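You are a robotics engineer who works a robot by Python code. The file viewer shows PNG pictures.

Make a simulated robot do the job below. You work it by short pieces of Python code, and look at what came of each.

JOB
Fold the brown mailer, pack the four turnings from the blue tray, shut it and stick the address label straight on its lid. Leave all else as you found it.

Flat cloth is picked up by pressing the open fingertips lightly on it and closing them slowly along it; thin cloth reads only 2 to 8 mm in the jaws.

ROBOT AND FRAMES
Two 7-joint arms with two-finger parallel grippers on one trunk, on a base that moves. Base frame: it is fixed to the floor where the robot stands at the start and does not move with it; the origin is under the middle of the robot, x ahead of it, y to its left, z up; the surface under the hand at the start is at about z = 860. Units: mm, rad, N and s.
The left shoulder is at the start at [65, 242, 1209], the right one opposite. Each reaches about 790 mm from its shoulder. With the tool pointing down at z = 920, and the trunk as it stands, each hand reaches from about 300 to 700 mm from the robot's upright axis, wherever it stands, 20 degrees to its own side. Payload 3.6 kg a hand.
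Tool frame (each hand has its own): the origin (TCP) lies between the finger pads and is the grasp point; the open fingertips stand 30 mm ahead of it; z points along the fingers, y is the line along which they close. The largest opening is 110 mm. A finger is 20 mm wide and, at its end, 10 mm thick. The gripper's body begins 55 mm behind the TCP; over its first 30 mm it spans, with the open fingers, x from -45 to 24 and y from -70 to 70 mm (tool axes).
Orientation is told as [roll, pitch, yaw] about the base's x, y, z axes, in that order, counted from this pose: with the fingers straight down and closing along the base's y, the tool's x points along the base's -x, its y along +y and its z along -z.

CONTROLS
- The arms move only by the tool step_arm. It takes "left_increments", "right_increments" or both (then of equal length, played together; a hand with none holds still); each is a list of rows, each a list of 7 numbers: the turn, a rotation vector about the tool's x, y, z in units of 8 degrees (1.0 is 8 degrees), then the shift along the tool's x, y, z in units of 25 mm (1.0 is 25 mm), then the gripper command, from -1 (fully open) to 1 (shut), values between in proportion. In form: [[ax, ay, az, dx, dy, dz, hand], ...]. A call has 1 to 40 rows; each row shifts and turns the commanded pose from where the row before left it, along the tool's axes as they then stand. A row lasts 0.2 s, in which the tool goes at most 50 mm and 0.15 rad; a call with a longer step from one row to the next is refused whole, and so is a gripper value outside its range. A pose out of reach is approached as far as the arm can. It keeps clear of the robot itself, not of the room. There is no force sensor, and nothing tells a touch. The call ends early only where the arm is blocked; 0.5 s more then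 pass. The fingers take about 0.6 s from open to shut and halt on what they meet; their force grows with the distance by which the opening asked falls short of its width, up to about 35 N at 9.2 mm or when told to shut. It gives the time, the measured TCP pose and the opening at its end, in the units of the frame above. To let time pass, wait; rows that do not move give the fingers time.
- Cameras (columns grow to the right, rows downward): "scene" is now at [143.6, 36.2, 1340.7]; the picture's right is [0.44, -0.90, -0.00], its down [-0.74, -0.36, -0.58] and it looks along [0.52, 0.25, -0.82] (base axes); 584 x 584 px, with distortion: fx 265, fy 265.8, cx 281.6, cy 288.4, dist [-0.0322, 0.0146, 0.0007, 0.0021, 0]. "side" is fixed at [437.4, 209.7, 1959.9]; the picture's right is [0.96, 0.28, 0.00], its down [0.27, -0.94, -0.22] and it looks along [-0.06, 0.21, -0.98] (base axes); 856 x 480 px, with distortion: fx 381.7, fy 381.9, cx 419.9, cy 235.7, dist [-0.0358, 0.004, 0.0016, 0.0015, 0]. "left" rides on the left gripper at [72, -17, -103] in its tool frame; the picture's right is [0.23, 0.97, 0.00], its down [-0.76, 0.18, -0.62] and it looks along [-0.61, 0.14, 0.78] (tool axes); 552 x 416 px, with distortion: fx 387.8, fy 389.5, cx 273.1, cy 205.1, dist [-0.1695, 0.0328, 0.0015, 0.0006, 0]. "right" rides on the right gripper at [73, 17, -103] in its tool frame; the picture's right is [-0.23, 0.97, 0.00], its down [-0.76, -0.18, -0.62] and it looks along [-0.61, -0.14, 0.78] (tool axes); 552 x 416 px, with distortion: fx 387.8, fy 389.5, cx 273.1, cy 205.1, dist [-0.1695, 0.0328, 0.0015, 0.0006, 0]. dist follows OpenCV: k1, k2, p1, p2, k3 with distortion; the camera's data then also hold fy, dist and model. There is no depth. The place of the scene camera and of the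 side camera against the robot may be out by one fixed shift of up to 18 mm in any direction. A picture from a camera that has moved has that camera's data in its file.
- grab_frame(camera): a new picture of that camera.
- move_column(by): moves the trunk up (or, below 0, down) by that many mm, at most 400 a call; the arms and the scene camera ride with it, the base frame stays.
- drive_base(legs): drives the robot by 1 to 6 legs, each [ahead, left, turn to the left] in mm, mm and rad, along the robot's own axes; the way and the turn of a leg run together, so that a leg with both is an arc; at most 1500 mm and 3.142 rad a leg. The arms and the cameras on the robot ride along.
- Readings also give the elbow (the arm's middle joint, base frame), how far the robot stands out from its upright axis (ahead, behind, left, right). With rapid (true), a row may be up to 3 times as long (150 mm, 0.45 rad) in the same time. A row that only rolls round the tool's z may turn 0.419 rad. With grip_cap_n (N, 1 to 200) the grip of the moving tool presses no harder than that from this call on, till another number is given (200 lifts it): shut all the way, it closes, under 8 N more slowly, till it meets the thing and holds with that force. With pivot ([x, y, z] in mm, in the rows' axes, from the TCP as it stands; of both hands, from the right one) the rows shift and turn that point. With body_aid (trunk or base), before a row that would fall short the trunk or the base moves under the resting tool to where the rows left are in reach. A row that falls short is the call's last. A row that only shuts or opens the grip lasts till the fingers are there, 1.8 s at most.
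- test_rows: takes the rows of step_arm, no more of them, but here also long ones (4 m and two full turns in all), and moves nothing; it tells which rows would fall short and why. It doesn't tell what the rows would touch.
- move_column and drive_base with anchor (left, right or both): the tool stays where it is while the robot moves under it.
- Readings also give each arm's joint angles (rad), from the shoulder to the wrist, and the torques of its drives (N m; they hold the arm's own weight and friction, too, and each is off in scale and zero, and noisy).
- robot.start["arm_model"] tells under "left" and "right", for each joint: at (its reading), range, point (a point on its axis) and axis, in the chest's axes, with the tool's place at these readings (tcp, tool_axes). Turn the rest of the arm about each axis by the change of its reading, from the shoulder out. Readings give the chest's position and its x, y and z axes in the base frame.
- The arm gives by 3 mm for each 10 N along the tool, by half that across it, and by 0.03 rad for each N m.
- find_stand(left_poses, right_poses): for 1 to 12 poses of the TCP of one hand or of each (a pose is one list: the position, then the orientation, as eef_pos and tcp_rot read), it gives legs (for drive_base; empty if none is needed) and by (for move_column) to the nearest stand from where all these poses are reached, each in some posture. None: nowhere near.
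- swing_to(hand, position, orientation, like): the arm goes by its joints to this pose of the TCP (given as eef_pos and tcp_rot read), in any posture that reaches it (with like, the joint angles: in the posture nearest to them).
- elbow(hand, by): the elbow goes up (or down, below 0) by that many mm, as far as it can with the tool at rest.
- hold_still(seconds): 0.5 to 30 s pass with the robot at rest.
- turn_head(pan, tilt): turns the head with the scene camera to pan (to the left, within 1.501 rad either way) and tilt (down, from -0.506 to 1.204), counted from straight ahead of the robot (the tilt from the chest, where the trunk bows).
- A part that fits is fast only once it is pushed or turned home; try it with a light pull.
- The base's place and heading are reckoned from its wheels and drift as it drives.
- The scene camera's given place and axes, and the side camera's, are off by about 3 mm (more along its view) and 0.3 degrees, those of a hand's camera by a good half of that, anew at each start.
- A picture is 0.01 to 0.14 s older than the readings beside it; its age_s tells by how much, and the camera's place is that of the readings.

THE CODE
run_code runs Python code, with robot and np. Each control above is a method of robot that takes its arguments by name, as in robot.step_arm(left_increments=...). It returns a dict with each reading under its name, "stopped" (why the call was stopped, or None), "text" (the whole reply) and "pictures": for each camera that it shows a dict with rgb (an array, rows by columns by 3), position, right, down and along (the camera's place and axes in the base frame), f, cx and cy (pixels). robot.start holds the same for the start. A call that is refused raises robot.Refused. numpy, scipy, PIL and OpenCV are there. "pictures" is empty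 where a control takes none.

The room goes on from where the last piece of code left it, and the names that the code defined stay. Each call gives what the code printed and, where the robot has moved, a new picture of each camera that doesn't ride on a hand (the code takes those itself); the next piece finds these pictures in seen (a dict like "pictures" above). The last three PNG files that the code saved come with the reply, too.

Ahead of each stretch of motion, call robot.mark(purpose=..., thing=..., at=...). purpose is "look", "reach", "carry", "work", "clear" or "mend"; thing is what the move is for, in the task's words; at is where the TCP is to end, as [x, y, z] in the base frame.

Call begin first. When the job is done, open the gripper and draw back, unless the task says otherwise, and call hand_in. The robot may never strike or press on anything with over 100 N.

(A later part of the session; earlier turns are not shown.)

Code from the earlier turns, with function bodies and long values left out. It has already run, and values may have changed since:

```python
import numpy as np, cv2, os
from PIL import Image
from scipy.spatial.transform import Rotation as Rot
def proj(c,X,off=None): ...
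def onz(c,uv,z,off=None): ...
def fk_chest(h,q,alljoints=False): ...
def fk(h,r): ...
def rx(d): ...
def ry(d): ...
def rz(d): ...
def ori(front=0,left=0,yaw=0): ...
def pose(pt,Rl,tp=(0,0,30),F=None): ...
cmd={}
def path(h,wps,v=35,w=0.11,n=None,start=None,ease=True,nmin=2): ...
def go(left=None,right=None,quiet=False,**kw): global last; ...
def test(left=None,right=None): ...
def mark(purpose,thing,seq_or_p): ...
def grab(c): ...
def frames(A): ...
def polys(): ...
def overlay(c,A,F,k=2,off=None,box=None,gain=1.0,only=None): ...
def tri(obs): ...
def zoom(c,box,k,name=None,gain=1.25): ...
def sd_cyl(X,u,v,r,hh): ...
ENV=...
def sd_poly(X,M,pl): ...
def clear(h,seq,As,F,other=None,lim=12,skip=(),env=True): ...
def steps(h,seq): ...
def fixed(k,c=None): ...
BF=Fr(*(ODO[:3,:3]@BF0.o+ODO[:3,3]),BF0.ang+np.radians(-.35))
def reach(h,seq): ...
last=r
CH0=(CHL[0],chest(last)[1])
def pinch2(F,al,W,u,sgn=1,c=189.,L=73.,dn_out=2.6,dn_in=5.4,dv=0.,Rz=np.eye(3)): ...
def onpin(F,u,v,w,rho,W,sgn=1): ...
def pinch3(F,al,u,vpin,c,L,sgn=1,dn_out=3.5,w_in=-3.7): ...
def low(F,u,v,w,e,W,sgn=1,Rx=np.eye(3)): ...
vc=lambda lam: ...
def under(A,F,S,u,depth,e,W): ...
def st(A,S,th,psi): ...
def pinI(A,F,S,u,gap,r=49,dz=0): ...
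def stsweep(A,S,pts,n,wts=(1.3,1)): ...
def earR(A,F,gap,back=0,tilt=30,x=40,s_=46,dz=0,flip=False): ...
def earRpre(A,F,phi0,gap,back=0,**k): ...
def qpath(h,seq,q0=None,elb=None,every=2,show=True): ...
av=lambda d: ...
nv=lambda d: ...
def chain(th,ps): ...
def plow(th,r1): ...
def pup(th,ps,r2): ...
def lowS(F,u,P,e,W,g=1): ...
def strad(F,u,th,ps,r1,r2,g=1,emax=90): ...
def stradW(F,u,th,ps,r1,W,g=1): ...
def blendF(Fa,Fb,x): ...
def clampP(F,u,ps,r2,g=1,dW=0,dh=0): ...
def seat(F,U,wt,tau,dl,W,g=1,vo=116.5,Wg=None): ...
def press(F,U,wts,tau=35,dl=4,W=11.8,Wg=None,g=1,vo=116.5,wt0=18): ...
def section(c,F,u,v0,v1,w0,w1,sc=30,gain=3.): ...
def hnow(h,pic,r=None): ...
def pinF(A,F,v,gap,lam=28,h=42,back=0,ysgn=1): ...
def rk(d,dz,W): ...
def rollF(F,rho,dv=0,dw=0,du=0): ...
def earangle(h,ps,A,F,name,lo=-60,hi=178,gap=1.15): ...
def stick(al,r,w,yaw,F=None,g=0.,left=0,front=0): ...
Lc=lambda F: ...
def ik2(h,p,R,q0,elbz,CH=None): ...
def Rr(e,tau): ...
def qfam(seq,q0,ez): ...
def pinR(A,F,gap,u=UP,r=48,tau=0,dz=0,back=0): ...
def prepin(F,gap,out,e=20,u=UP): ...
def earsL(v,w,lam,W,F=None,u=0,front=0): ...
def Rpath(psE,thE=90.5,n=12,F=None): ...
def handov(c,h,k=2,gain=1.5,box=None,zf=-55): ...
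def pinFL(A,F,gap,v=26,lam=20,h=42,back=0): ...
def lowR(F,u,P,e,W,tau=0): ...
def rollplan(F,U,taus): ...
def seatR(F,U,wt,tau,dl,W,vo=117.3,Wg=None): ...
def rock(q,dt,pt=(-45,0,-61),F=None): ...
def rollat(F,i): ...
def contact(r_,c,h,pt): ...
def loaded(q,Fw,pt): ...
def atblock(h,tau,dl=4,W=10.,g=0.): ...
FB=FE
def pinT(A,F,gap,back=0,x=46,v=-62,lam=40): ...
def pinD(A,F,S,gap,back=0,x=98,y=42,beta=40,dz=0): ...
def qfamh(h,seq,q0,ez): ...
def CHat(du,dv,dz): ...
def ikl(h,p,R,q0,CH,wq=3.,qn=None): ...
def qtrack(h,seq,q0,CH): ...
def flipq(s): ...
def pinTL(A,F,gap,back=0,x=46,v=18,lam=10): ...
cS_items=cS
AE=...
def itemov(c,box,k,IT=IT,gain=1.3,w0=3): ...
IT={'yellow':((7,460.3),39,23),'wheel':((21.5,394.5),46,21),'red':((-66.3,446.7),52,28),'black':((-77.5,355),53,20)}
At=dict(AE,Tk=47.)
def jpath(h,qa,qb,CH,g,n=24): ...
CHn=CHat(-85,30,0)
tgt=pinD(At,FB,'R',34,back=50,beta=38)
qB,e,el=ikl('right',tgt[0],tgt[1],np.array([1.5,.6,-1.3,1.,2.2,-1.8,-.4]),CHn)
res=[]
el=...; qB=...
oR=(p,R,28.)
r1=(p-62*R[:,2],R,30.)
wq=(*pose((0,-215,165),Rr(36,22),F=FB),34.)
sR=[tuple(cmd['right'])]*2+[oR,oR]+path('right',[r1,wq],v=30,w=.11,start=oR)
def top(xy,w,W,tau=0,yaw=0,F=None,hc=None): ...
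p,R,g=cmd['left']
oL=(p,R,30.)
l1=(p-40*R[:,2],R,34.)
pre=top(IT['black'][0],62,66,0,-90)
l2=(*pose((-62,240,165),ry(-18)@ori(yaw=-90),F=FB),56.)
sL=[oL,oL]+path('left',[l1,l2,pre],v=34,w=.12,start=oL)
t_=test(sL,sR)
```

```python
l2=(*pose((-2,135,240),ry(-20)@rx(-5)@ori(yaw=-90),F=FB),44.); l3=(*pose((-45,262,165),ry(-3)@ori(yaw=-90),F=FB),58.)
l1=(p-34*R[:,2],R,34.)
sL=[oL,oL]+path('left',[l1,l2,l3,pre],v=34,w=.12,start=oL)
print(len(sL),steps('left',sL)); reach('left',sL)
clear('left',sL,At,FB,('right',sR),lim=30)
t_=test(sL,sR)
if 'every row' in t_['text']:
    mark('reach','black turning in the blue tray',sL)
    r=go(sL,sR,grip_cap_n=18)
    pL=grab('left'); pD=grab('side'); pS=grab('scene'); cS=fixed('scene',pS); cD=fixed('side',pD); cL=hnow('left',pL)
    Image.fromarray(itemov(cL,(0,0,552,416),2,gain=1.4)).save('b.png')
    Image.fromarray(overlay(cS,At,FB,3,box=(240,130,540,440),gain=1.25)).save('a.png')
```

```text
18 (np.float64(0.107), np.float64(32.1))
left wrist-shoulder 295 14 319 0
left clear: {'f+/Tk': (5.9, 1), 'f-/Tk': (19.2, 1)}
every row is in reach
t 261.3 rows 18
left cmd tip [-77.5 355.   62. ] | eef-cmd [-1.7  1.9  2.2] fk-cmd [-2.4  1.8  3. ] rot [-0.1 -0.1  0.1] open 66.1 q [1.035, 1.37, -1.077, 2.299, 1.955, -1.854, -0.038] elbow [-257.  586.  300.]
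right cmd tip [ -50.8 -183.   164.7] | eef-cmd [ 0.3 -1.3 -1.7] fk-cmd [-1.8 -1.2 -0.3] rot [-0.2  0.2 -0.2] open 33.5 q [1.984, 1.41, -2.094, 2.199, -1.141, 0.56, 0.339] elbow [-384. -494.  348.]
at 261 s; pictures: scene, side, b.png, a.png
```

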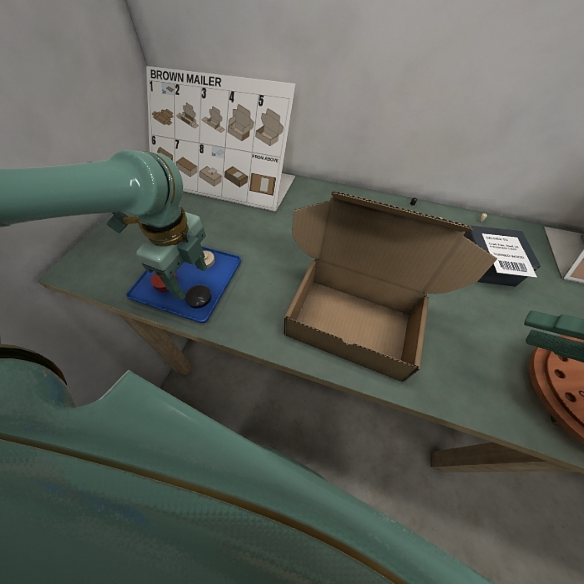

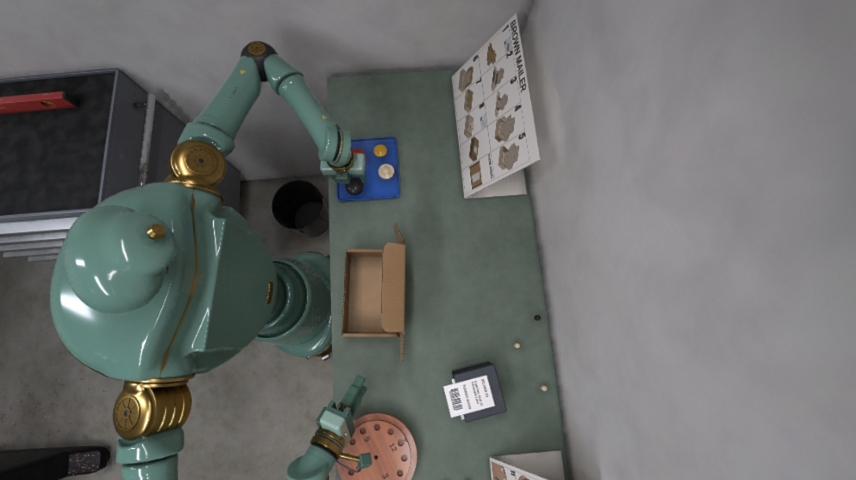

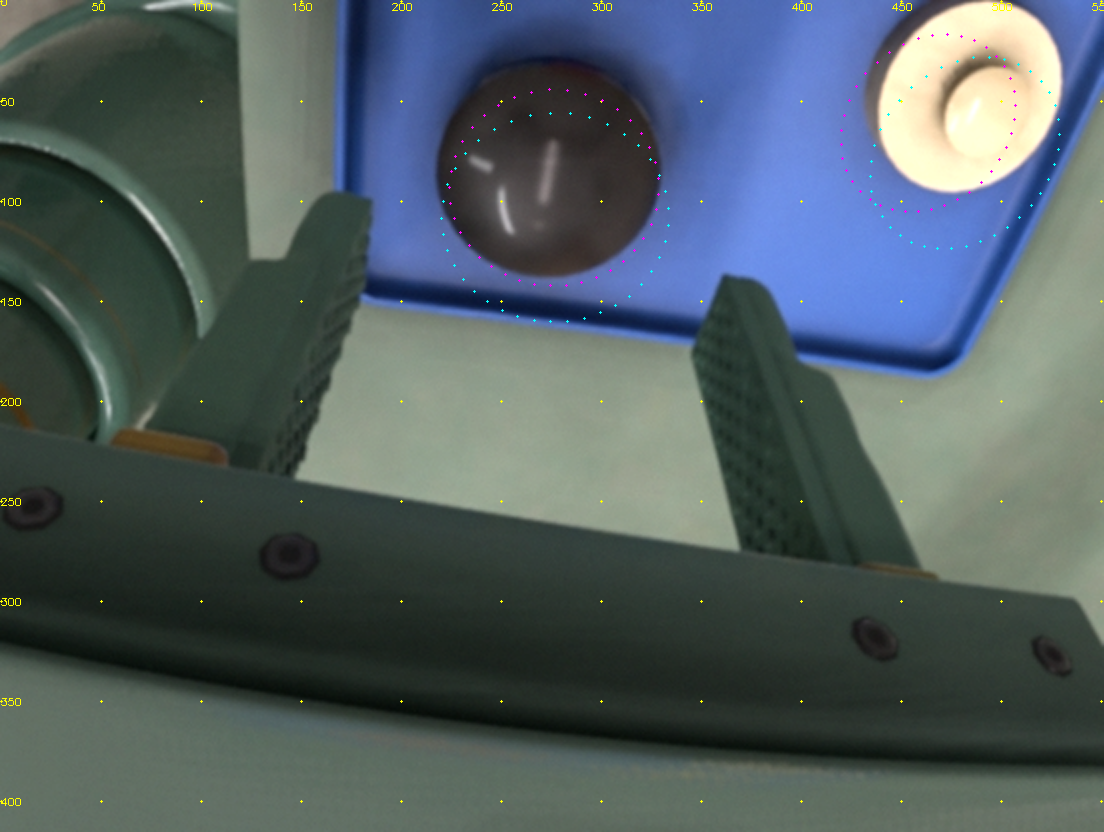

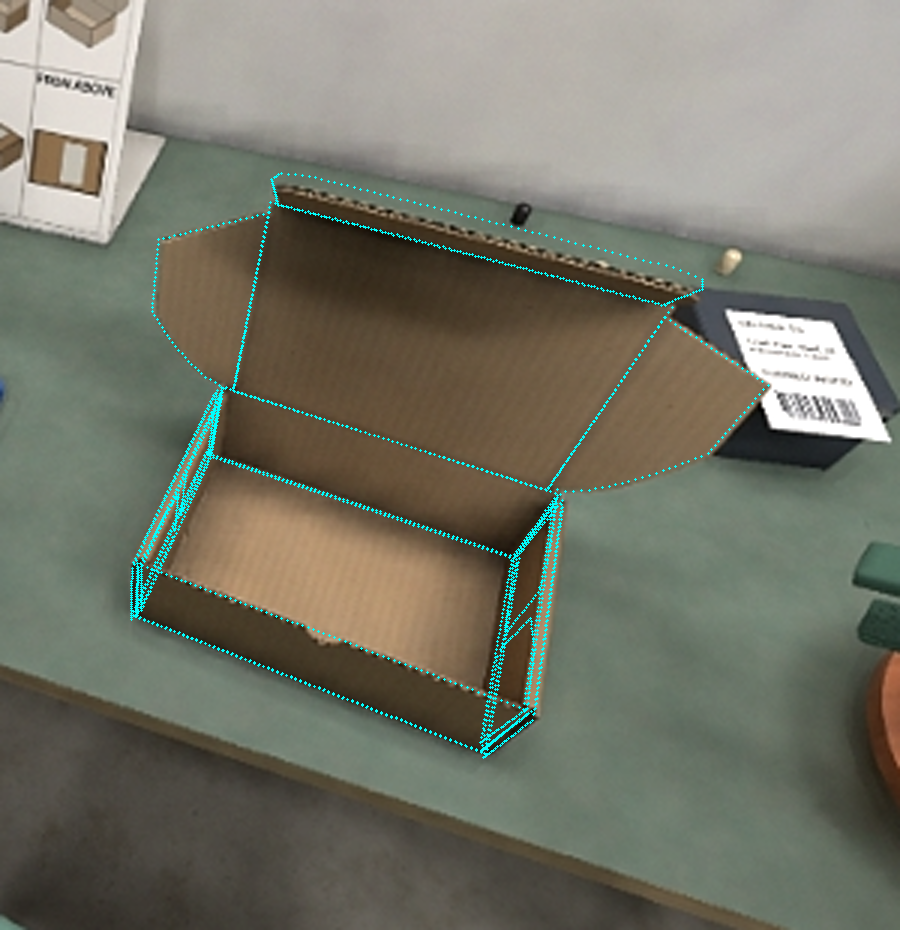

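```python
pL2=grab('left'); print(pL2.get('age_s'), np.round(pL2['position']-cL['position'],1))
cL=hnow('left',pL2); Image.fromarray(itemov(cL,(150,0,552,220),2.7,gain=1.1)).save('b.png')
for n,a,b,c in (('black',(274,82.5),(198.1,296.3),(354.5,186.4)),('wheel',(485,47),(203.8,258.3),(385.8,170.7))):
    for ob_ in ([(cL,a),(cS_items,b)],[(cL,a),(cD,c)],[(cL,a),(cS_items,b),(cD,c)]):
        X=tri(ob_); print(n,BF.l(X).round(1),[(proj(c_,X)[0]-u).round(1).tolist() for c_,u in ob_])
for px in ((185,147),(300,160),(440,180),(168,20),(168,90),(500,137),(530,50)): print(px,BF.l(onz(cL,px,BF.w((0,0,14))[2])[0]).round(1))
for px in ((218,82),(330,82),(274,29),(274,137)): print('blk',px,[BF.l(onz(cL,px,BF.w((0,0,w))[2])[0]).round(1).tolist() for w in (5,12)])
```

```text
0.035 [-1.  2.  1.]
black [-77.2 358.3   9. ] [[1.5, 1.1], [-0.3, 0.3]]
black [-77.1 356.1   1.6] [[0.8, -0.1], [-0.1, 0.0]]
black [-76.6 357.    6.7] [[2.2, 2.0], [0.6, 0.8], [-0.2, -0.8]]
wheel [ 21.8 397.   12.2] [[2.6, 1.3], [-0.2, 0.5]]
wheel [ 21.6 396.7   9.5] [[-0.4, 0.2], [0.0, -0.1]]
wheel [ 21.8 396.5  11.9] [[2.0, 2.0], [-0.0, 0.7], [0.0, -0.3]]
(185, 147) [-120.2  318.    14. ]
(300, 160) [-57.3 319.2  14. ]
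(440, 180) [ 27.  319.3  14. ]
(168, 20) [-130.4  383.6   14. ]
(168, 90) [-129.7  349.5   14. ]
(500, 137) [ 50.6 353.   14. ]
(530, 50) [ 43.6 402.1  14. ]
blk (218, 82) [[-106.0, 353.4, 5.0], [-105.4, 356.1, 12.0]]
blk (330, 82) [[-49.6, 362.1, 5.0], [-51.1, 364.6, 12.0]]
blk (274, 29) [[-81.9, 383.8, 5.0], [-82.2, 385.4, 12.0]]
blk (274, 137) [[-72.8, 326.2, 5.0], [-73.4, 329.9, 12.0]]
at 261 s; pictures: b.png
```

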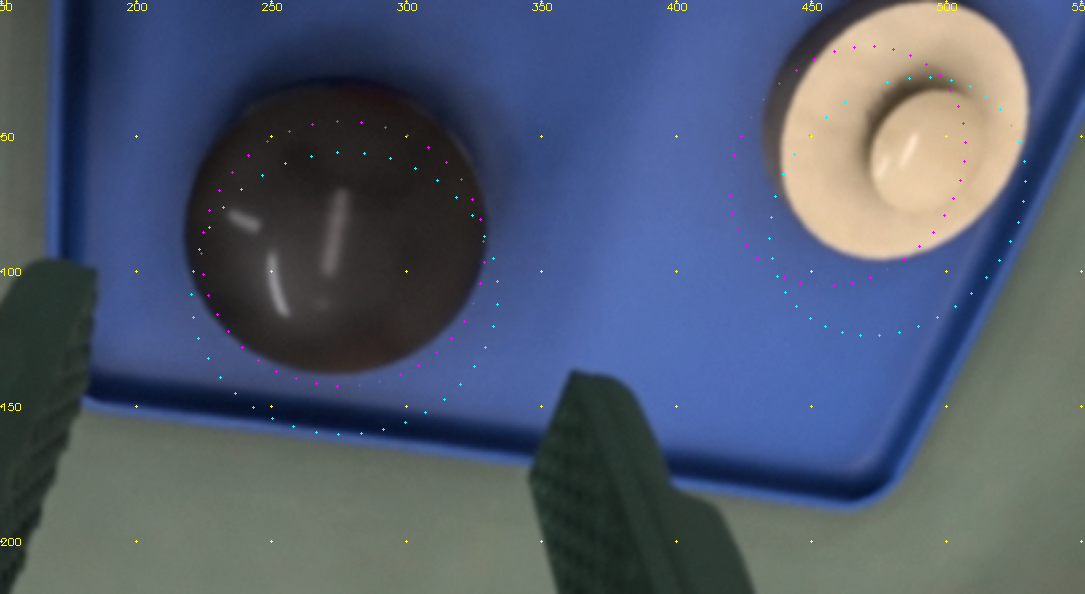

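```python
IT={'yellow':((7,462.5),39,23),'wheel':((21.8,397),46,21),'red':((-66.3,449),52,28),'black':((-77.3,358),56,18)}
def offs(h,r=None):
    r=r or last; return (np.array(r[h+'_eef_pos'])+fk(h,r)[0])/2-cmd[h][0]
def sh(q,d): return (q[0]+d,q[1],q[2])
def wg(q,g): return (q[0],q[1],float(g))
oT=offs('left'); print(oT@BF.R)
gq=sh(top(IT['black'][0],3.6,66,0,-90),-oT)
sL=path('left',[gq],v=16)+[wg(gq,40),wg(gq,40)]
mark('reach','black turning',sL)
r=go(sL,None,grip_cap_n=14)
pL=grab('left'); cL=hnow('left',pL); Image.fromarray(zoom(cL,(100,0,450,300),3,gain=1.4)).save('b.png')
```

```text
[-2.07  1.84  2.6 ]
t 263.9 rows 8
left cmd tip [-75.2 356.2   1. ] | eef-cmd [-3.   0.2  1.6] fk-cmd [-3.7  0.3  3.1] rot [ 0.1 -0.1  0.1] open 54.7 q [0.897, 1.318, -1.129, 2.225, 1.728, -1.698, -0.12] elbow [-253.  582.  277.]
at 264 s; pictures: scene, side, b.png
```

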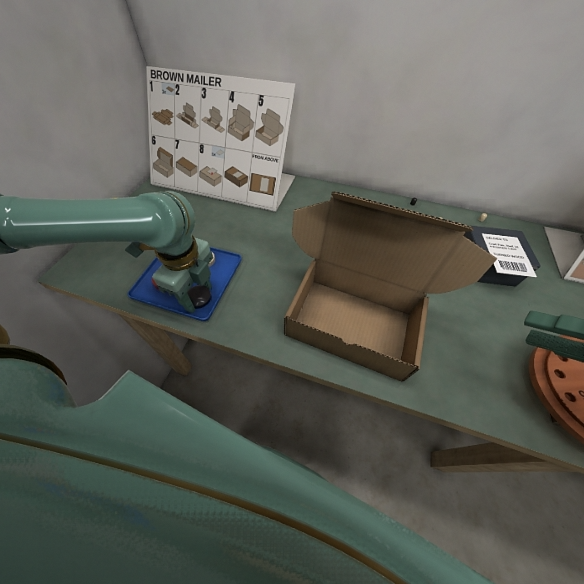

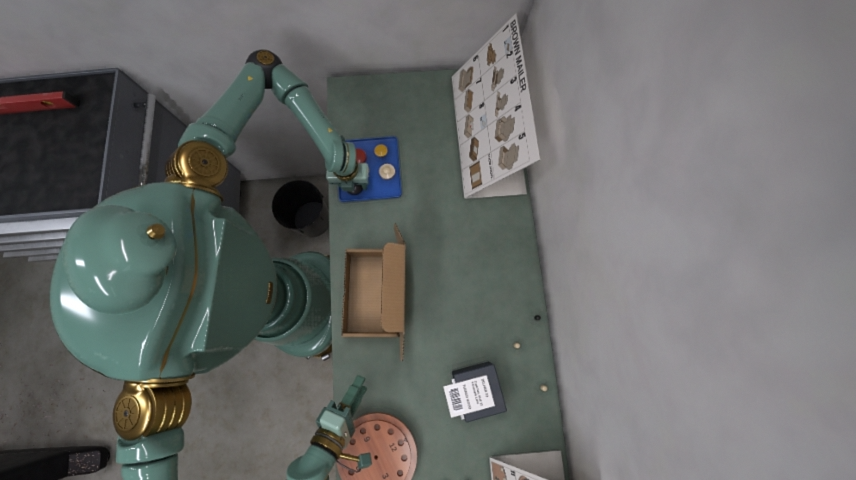

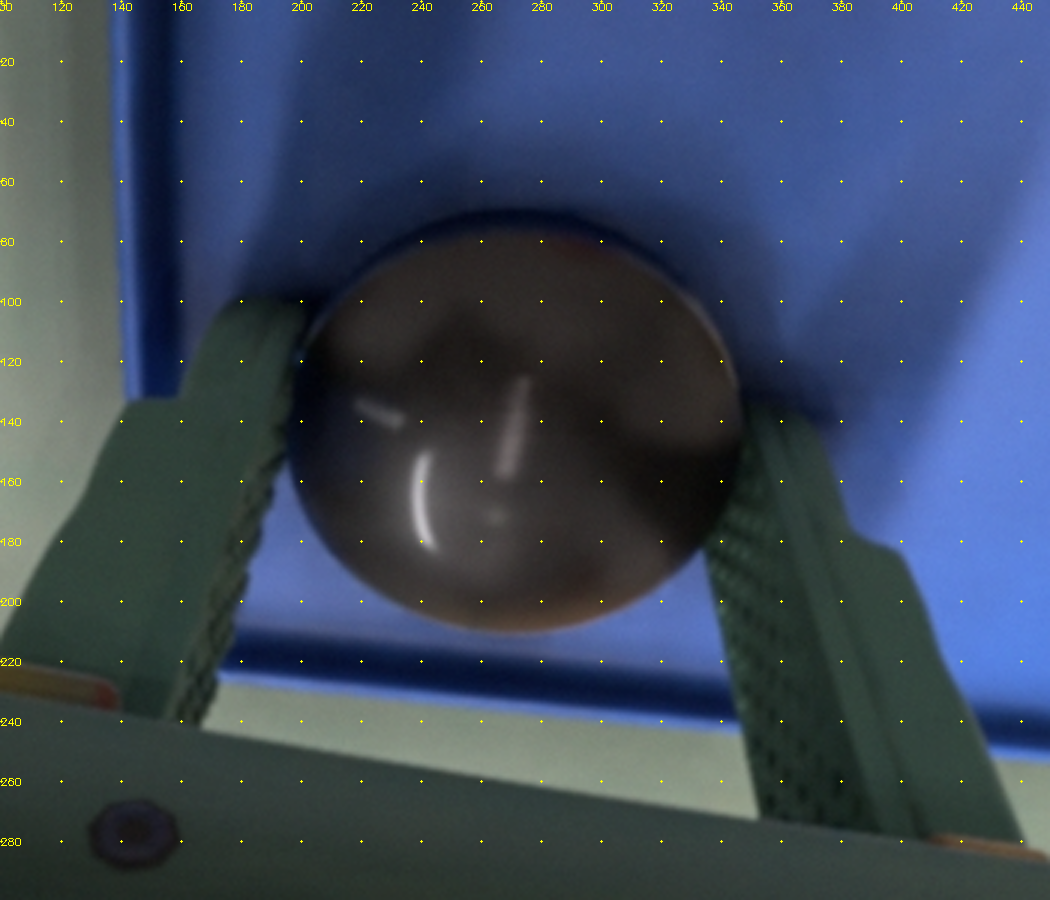

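```python
oB=FB.R@np.array([0,1.5,1.8])
PLC={'black':(-16,-36),'red':(42,-36),'wheel':(43,36),'yellow':(-12,36)}
g=cmd['left'][2]
pl=sh(top(PLC['black'],3.9,g,0,-90,FB),-oB)
wps=[sh(cmd['left'],np.array([0,0,45.])),top((-42,200),112,g,0,-90,FB),top((-20,40),112,g,0,-90,FB),top(PLC['black'],68,g,0,-90,FB),sh(pl,np.array([0,0,12.]))]
sL=path('left',wps,v=32)+[sh(pl,np.array([0,0,5.])),sh(pl,np.array([0,0,1.5])),pl]
At=dict(AE,Tk=52.)
def itemclear(seq,D,below,A,F):
    "smallest distance of a carried disc's lower rim from the box's panels"
    a=np.linspace(0,2*np.pi,24); fr=frames(A); PL=polys(); o={}
    for i,(p,R,g) in enumerate(seq):
        c=p+30*R[:,2]-np.array([0,0,below]); X=F.l(c+np.vstack([np.c_[D/2*np.cos(a),D/2*np.sin(a),np.full(24,z)] for z in (0,20)]))
        for k in ('F','B','sL','mL','iL','iR','dL','Ld','Tk'):
            d=sd_poly(X,fr[k],PL[k]).min()
            if d<25 and d<o.get(k,(99,))[0]: o[k]=(round(d,1),i)
    print('item clear',o)
clear('left',sL,At,FB,('right',cmd['right']),lim=22,skip=('items','tray','table','base')); itemclear(sL,56,1,At,FB); reach('left',sL); print(len(sL),steps('left',sL))
t_=test(sL)
if 'every row' in t_['text']:
    mark('carry','black turning',sL)
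    r=go(sL,None,grip_cap_n=14)
    pL=grab('left'); pD=grab('side'); pS=grab('scene'); cS=fixed('scene',pS); cD=fixed('side',pD); cL=hnow('left',pL)
    Image.fromarray(zoom(cL,(100,0,450,300),2,gain=1.4)).save('b.png')
    Image.fromarray(itemov(cD,(330,130,410,210),9,IT)).save('c.png')
```

```text
left clear: {'body/F': (13.7, 21), 'wrist/Tk': (17.2, 18), 'body/Tk': (20.3, 12), 'f-/F': (21.0, 18)}
item clear {}
left wrist-shoulder 301 4 455 21
22 (np.float64(0.0), np.float64(34.4))
every row is in reach
t 268.6 rows 22
left cmd tip [-53.4  -4.8   1.8] | eef-cmd [-0.1  0.6  3.4] fk-cmd [-0.6 -0.6  2.9] rot [-0.  -0.1  0.1] open 54.7 q [1.204, 0.147, -1.393, 1.641, 1.796, -2.089, 0.604] elbow [-90. 284. 205.]
at 269 s; pictures: scene, side, b.png, c.png
```

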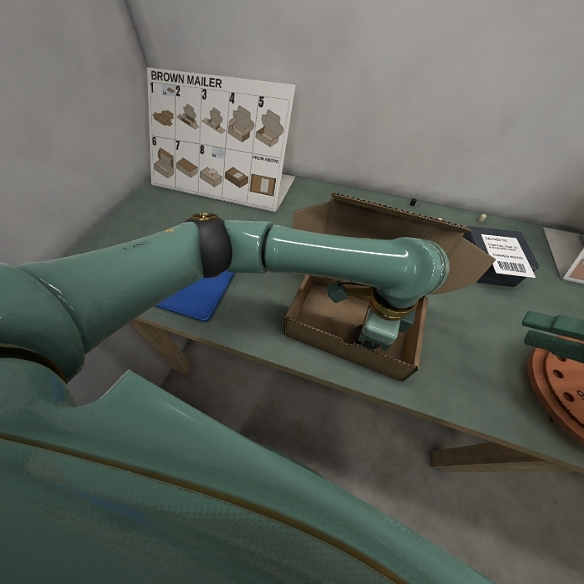

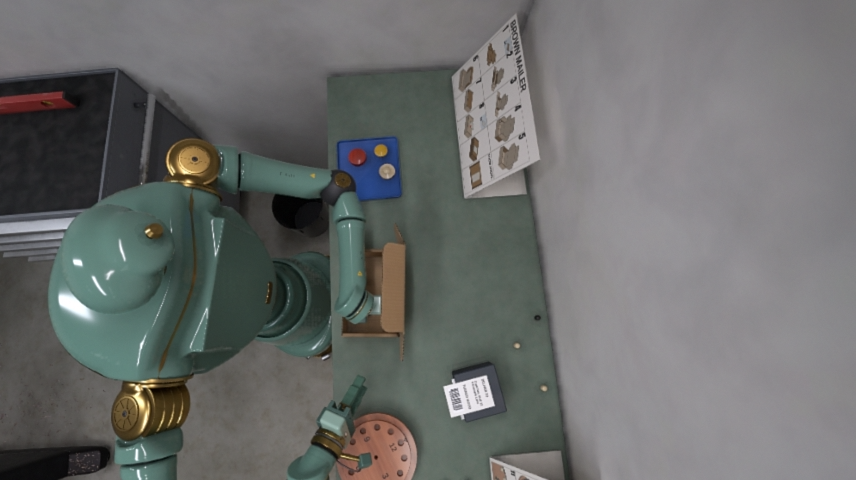

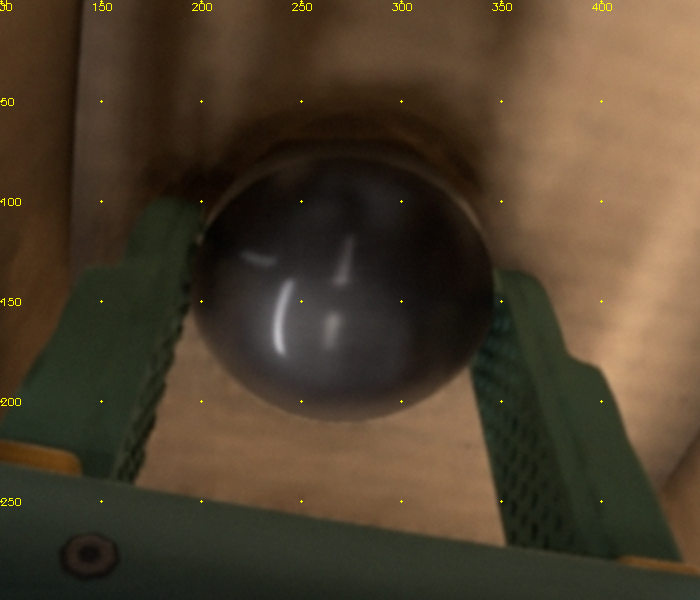

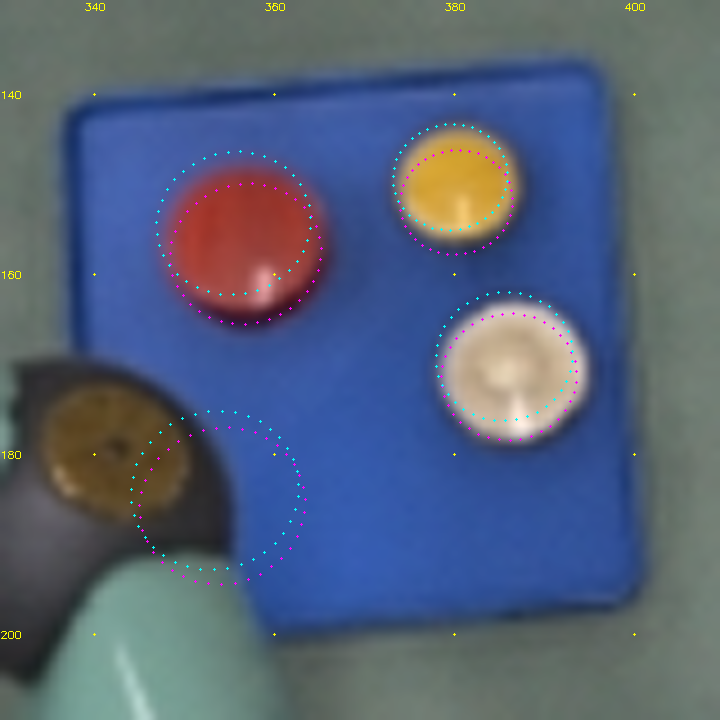

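```python
IT={'yellow':((9,462.5),39,23),'wheel':((24.7,396.8),46,21),'red':((-64,448.5),52,28)}
TAU=14.
q0=sh(cmd['left'],np.array([0,0,-.8])); rel=[wg(q0,64),wg(q0,64)]
pre=sh(top(IT['red'][0],52,65,TAU,0,None,14),-oT)
wps=[sh(wg(q0,64),np.array([0,0,60.])),top((-18,20),108,64,2,-78,FB),top((-30,220),112,65,9,-35,FB),top((-78,436),84,65,TAU,-3),pre]
sL=rel+path('left',wps,v=36,w=.125,start=rel[-1])
clear('left',sL,At,FB,('right',cmd['right']),lim=20,skip=('table','base')); reach('left',sL); print(len(sL),steps('left',sL))
t_=test(sL)
if 'every row' in t_['text']:
    mark('reach','red turning in the blue tray',sL)
    r=go(sL,None,grip_cap_n=14)
    pL=grab('left'); pD=grab('side'); pS=grab('scene'); cS=fixed('scene',pS); cD=fixed('side',pD); cL=hnow('left',pL)
    Image.fromarray(itemov(cL,(0,0,552,416),2,IT,gain=1.2)).save('b.png')
    Image.fromarray(overlay(cS,At,FB,3,box=(240,130,540,440),gain=1.25)).save('a.png')
```

```text
left clear: {'f-/F': (9.0, 3), 'body/F': (12.9, 1), 'wrist/Tk': (17.3, 2)}
left wrist-shoulder 265 16 455 0
22 (np.float64(0.108), np.float64(37.0))
every row is in reach
t 273.7 rows 22
left cmd tip [-71.4 447.4  49.4] | eef-cmd [-2.3 -0.3  0.6] fk-cmd [-2.8 -0.6  1.1] rot [-0.3  0.   0.1] open 63.8 q [1.19, 1.737, -1.438, 2.304, 1.553, -1.234, 1.059] elbow [-348.  612.  361.]
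at 274 s; pictures: scene, side, b.png, a.png
```

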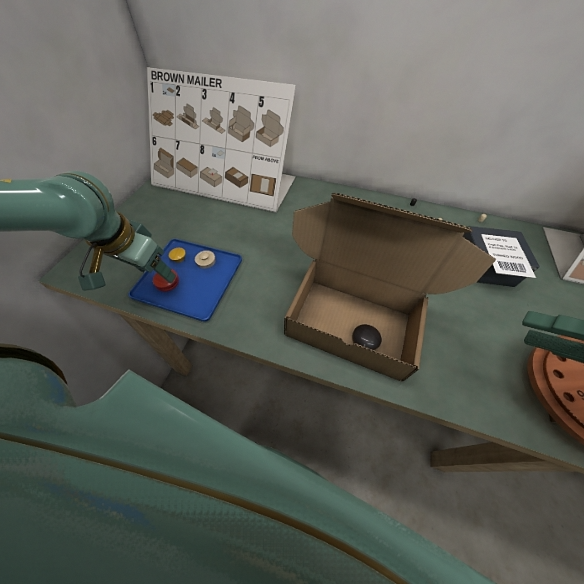

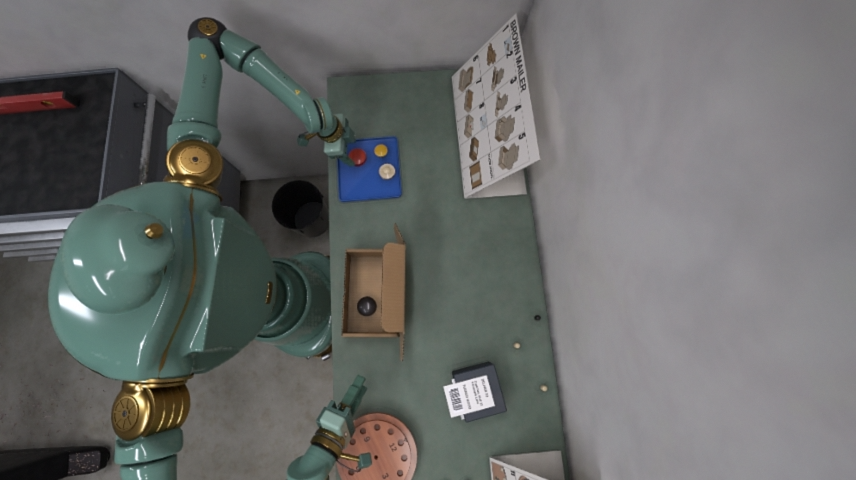

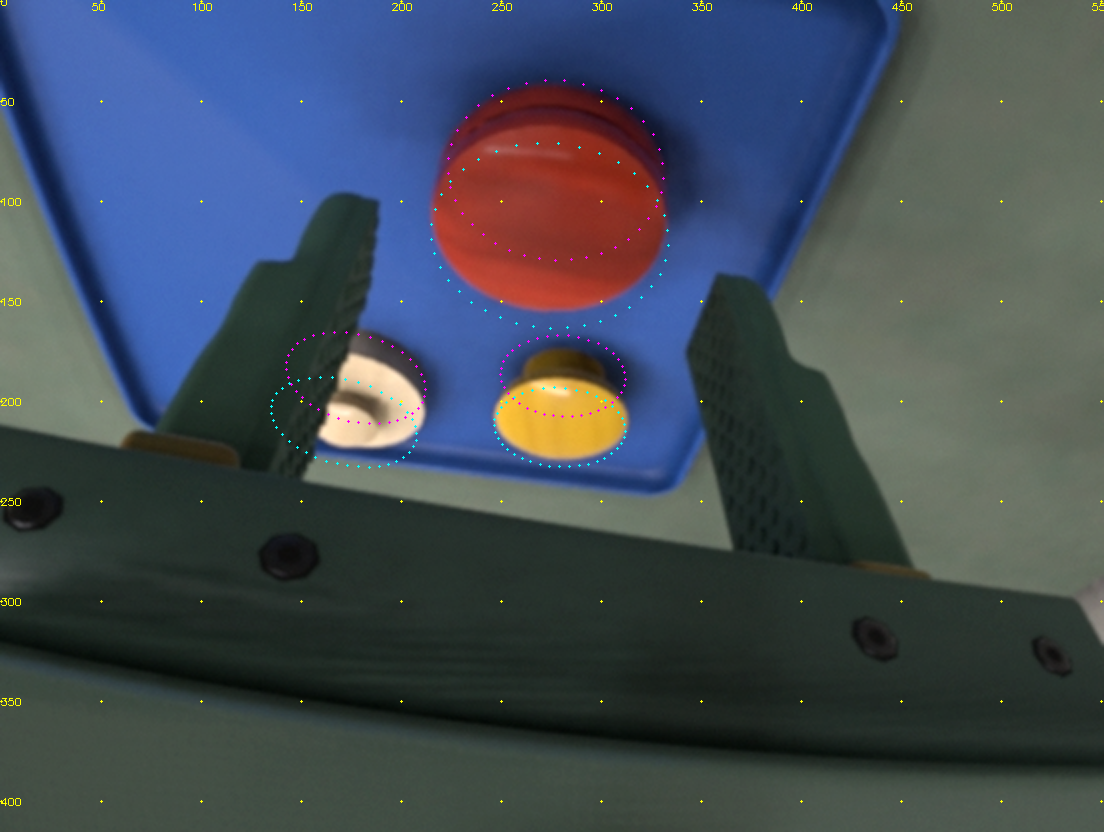

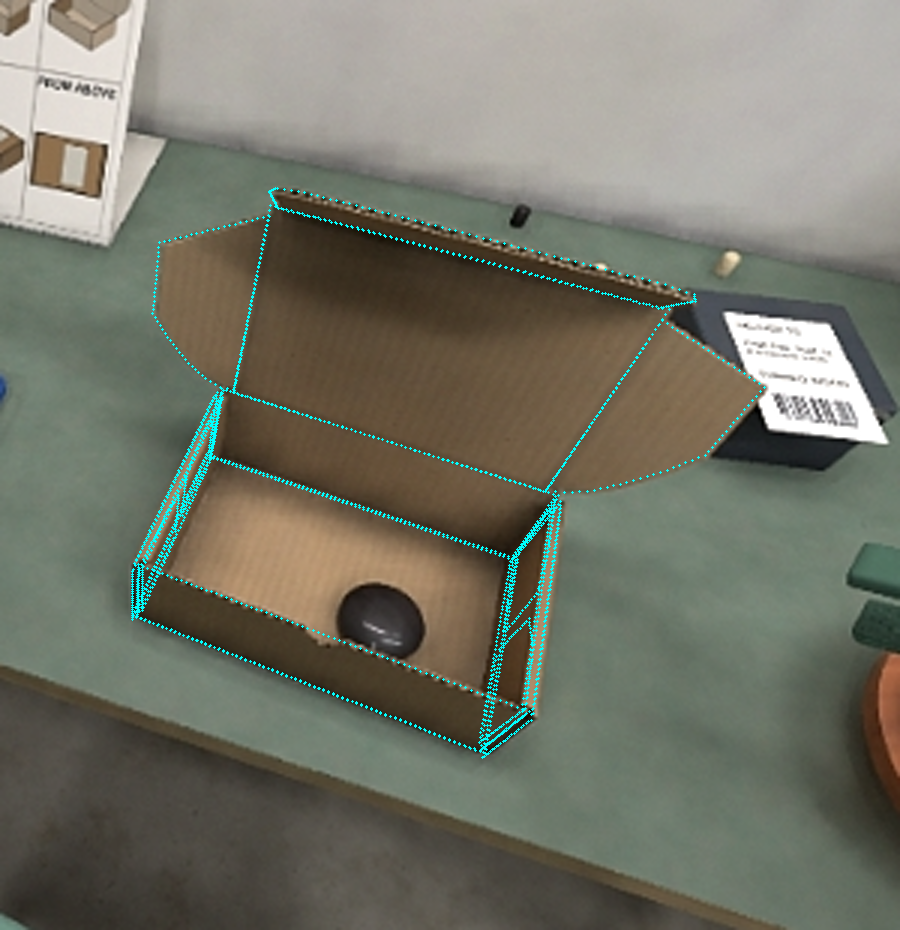

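```python
print('black in box',FB.l(tri([(cS,(367,336.3)),(cD,(366.5,306))])).round(1),'left wall',BF.l(onz(cD,(290,177),0)[0]).round(0))
oT=offs('left')
gq=sh(top((-64,448),8.5,65,TAU,0,None,14),-oT)
sL=path('left',[gq],v=16)+[wg(gq,36),wg(gq,36)]
mark('reach','red turning',sL)
r=go(sL,None,grip_cap_n=14)
def carry(name,D,hc,via=(-18,200),tau=TAU):
    g=cmd['left'][2]; tipw=BF.l(cmd['left'][0]+offs('left')+30*cmd['left'][1][:,2])[2]
    pl=sh(top(PLC[name],tipw-.2,g,tau,0,FB,hc),-oB); U,V=PLC[name]
    wps=[sh(cmd['left'],np.array([0,0,45.])+BF.R@[6,-4,0]),top(via,114,g,tau,0,FB),top((min(U-26,12),V+55),114,g,tau,0,FB),top((U-13,V),70,g,tau,0,FB),sh(pl,np.array([0,0,12.]))]
    sL=path('left',wps,v=32)+[sh(pl,np.array([0,0,5.])),sh(pl,np.array([0,0,1.5])),pl]
    clear('left',sL,At,FB,('right',cmd['right']),lim=20,skip=('items','tray','table','base')); itemclear(sL,D,tipw-2.5,At,FB); reach('left',sL); print(len(sL),steps('left',sL))
    return sL
oB=FB.R@np.array([0,.3,2.6])
sL=carry('red',52,14); t_=test(sL)
```

```text
black in box [-16.7 -37.2  13.1] left wall [-563.  762. -861.]
t 275.9 rows 7
left cmd tip [-60.1 448.4   7.7] | eef-cmd [-2.9  2.   1.8] fk-cmd [-2.8  0.7  2.5] rot [-0.2  0.1  0. ] open 54.1 q [1.129, 1.655, -1.496, 2.213, 1.424, -1.129, 1.058] elbow [-326.  609.  348.]
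left clear: {'body/Ld': (16.0, 24), 'wrist/Tk': (16.1, 20), 'f+/B': (19.9, 24), 'f-/B': (19.9, 24)}
item clear {'B': (np.float64(2.9), 23), 'Ld': (np.float64(19.4), 19)}
left wrist-shoulder 275 7 459 24
25 (np.float64(0.0), np.float64(35.0))
every row is in reach
at 276 s; pictures: scene, side
```

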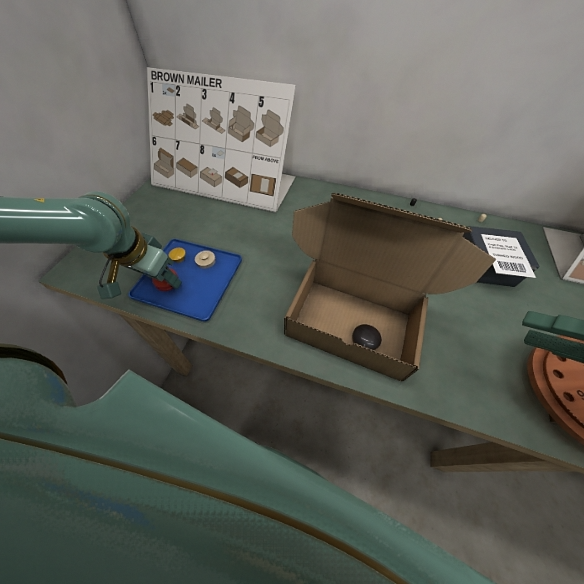

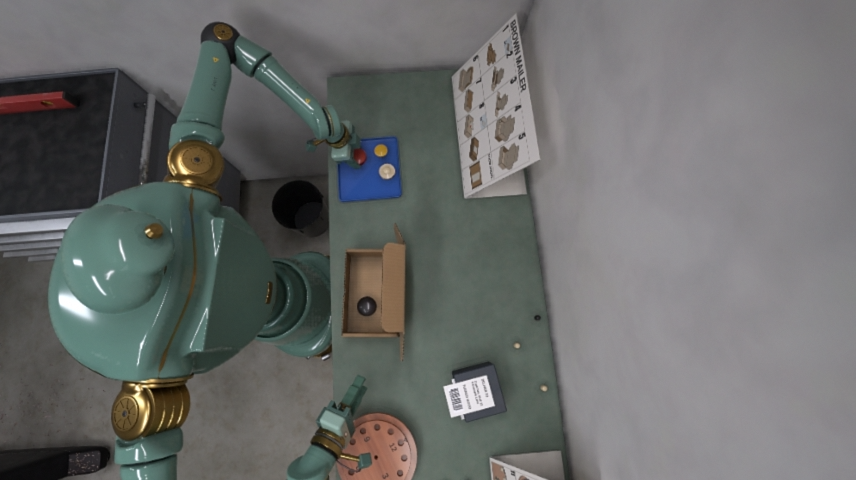

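```python
PLC.update(red=(39,-8),yellow=(42,59),wheel=(-17,37))
sL=carry('red',55,14); t_=test(sL)
def look(box=(240,130,540,440)):
    global pL,pD,pS,cS,cD,cL
    pL=grab('left'); pD=grab('side'); pS=grab('scene'); cS=fixed('scene',pS); cD=fixed('side',pD); cL=hnow('left',pL)
if 'every row' in t_['text']:
    mark('carry','red turning',sL)
    r=go(sL,None,grip_cap_n=14); look()
    Image.fromarray(zoom(cL,(50,0,500,300),2,gain=1.4)).save('b.png')
```

```text
left clear: {'body/Ld': (19.0, 23), 'wrist/Tk': (19.2, 19)}
item clear {'B': (np.float64(4.4), 22), 'Ld': (np.float64(21.0), 18)}
left wrist-shoulder 275 7 440 23
24 (np.float64(0.0), np.float64(35.0))
every row is in reach
t 281.0 rows 24
left cmd tip [ 4.8 20.1  6.7] | eef-cmd [-1.4  1.5  1.6] fk-cmd [-0.7  0.2  2.9] rot [-0.1 -0.   0.1] open 54.1 q [1.323, 0.255, -1.532, 1.717, 1.559, -1.878, 2.105] elbow [-76. 314. 237.]
at 281 s; pictures: scene, side, b.png
```

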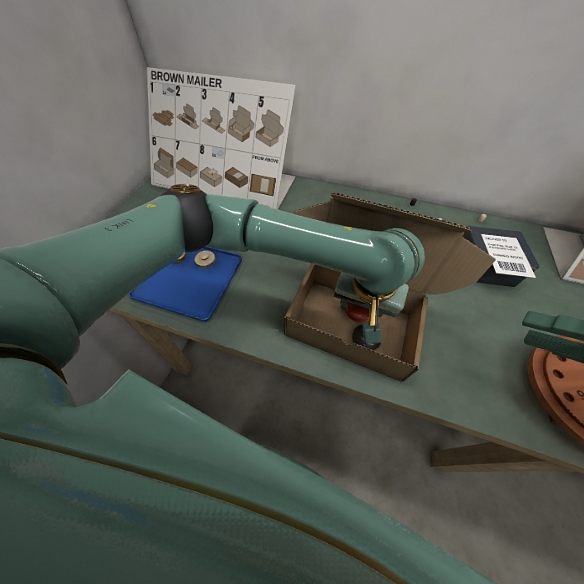

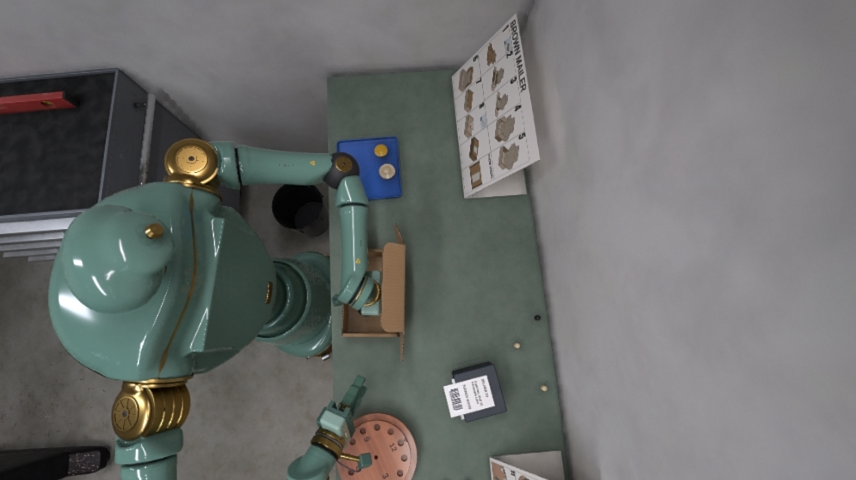

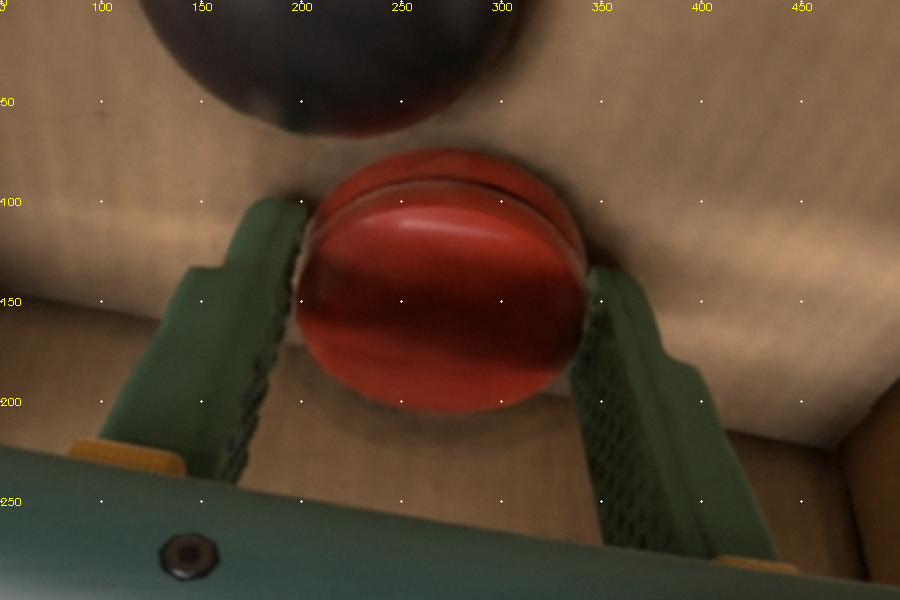

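```python
IT.pop('red')
def fetch(name,Wrel,W,hc,tau=TAU,via=(-16,210)):
    q0=cmd['left']; rel=[wg(q0,Wrel),wg(q0,Wrel)]; tip=FB.l(q0[0]+30*q0[1][:,2]); xy=IT[name][0]
    pre=sh(top(xy,50,W,tau,0,None,hc),-oT)
    wps=[wg(sh(q0,-58*q0[1][:,2]),Wrel),top((min(tip[0]-26,10),tip[1]+45),106,Wrel,TAU,0,FB),top(via,108,W,tau,0,FB),top((xy[0]-16,xy[1]-14),80,W,tau,0),pre]
    sL=rel+path('left',wps,v=36,w=.125,start=rel[-1])
    clear('left',sL,At,FB,('right',cmd['right']),lim=20,skip=('table','base')); reach('left',sL); print(len(sL),steps('left',sL))
    return sL
oT=BF.R@np.array([-2.5,1,1.8])
sL=fetch('yellow',63,49,19); t_=test(sL)
if 'every row' in t_['text']:
    mark('reach','yellow turning in the blue tray',sL)
    r=go(sL,None,grip_cap_n=14); look()
    IT2={'yellow':(IT['yellow'][0],39,19),'wheel':(IT['wheel'][0],46,13)}
    Image.fromarray(itemov(cL,(0,0,552,416),2,IT2,gain=1.2)).save('b.png')
```

```text
left clear: {'body/Ld': (19.0, 1)}
left wrist-shoulder 284 12 440 0
21 (np.float64(0.0), np.float64(35.2))
every row is in reach
t 286.0 rows 21
left cmd tip [  3.8 462.1  48.2] | eef-cmd [-3.   2.1  0.3] fk-cmd [-3.7  1.6  1.5] rot [-0.2  0.2  0.1] open 49.1 q [1.175, 1.552, -1.325, 2.021, 1.676, -1.316, 0.942] elbow [-294.  603.  337.]
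at 286 s; pictures: scene, side, b.png
```

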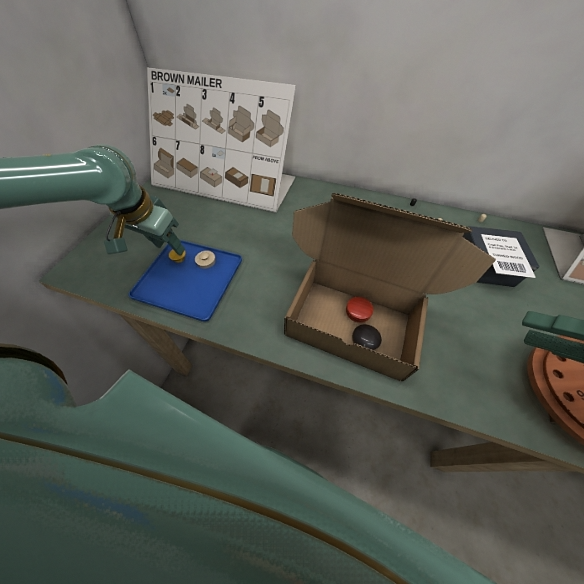

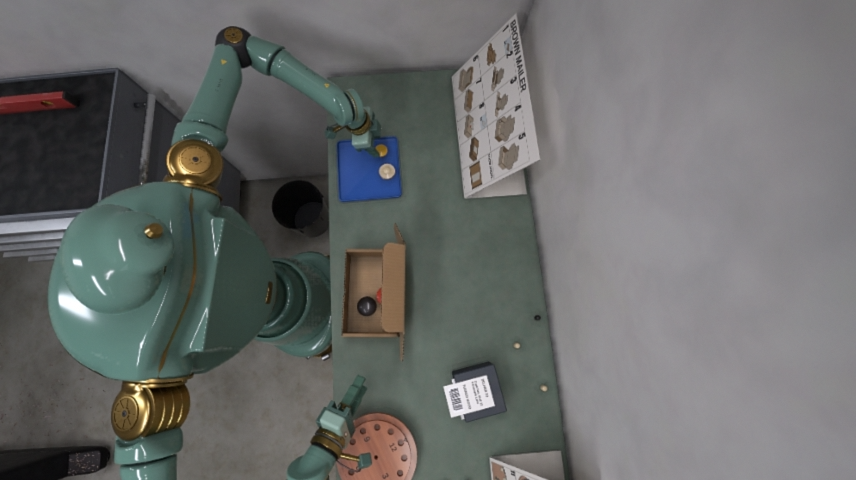

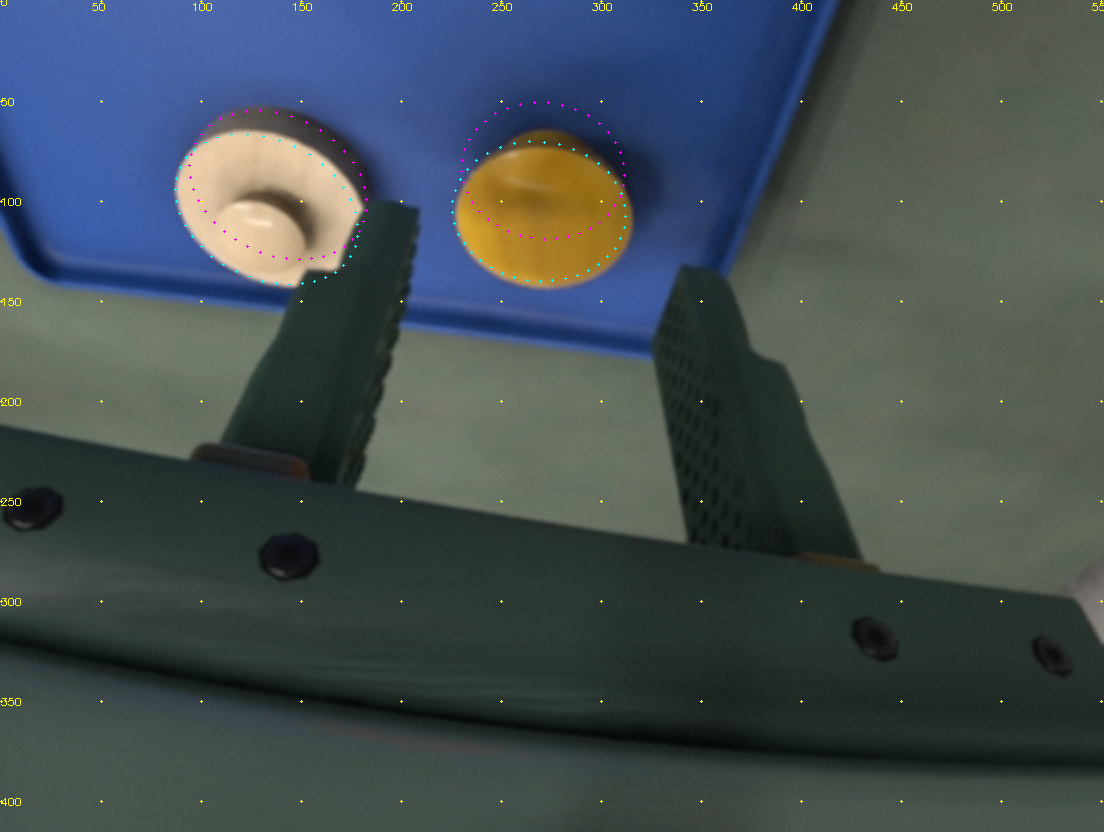

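```python
oT=offs('left')+np.array([0,0,.8])
gq=sh(top((9.7,463.2),12.5,49,TAU,0,None,20),-oT)
sL=path('left',[gq],v=16)+[wg(gq,22),wg(gq,22)]
mark('reach','yellow turning',sL)
r=go(sL,None,grip_cap_n=12)
if 36<r['left_gripper_width']<42.5:
    oB=FB.R@np.array([-.8,.8,2.3])
    sL=carry('yellow',40,20,via=(-8,230)); t_=test(sL)
    if 'every row' in t_['text']:
        mark('carry','yellow turning',sL)
        r=go(sL,None,grip_cap_n=12)
look(); Image.fromarray(zoom(cL,(50,0,500,300),2,gain=1.4)).save('b.png')
```

```text
t 288.6 rows 6
left cmd tip [ 14.9 461.2  10.8] | eef-cmd [-2.7  1.6  0.6] fk-cmd [-2.9  0.   2.1] rot [-0.2 -0.2  0. ] open 37.8 q [1.117, 1.48, -1.356, 1.943, 1.58, -1.223, 0.927] elbow [-282.  599.  319.]
left clear: {'body/mL': (13.5, 21), 'body/iL': (13.5, 21), 'wrist/Tk': (14.1, 18), 'body/Ld': (14.6, 21), 'body/sL': (14.7, 21), 'f+/B': (18.5, 21), 'f-/B': (18.5, 21)}
item clear {'sL': (np.float64(23.4), 14), 'mL': (np.float64(20.9), 14), 'iL': (np.float64(20.9), 14), 'B': (np.float64(7.2), 20)}
left wrist-shoulder 292 9 409 21
22 (np.float64(0.0), np.float64(35.7))
every row is in reach
t 293.3 rows 22
left cmd tip [14.4 86.1  9.4] | eef-cmd [-1.4  1.7  1.5] fk-cmd [-1.6  0.8  1.3] rot [-0.2 -0.1  0.1] open 37.8 q [1.309, 0.459, -1.504, 1.862, 1.552, -1.855, 2.03] elbow [-85. 379. 235.]
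at 293 s; pictures: scene, side, b.png
```

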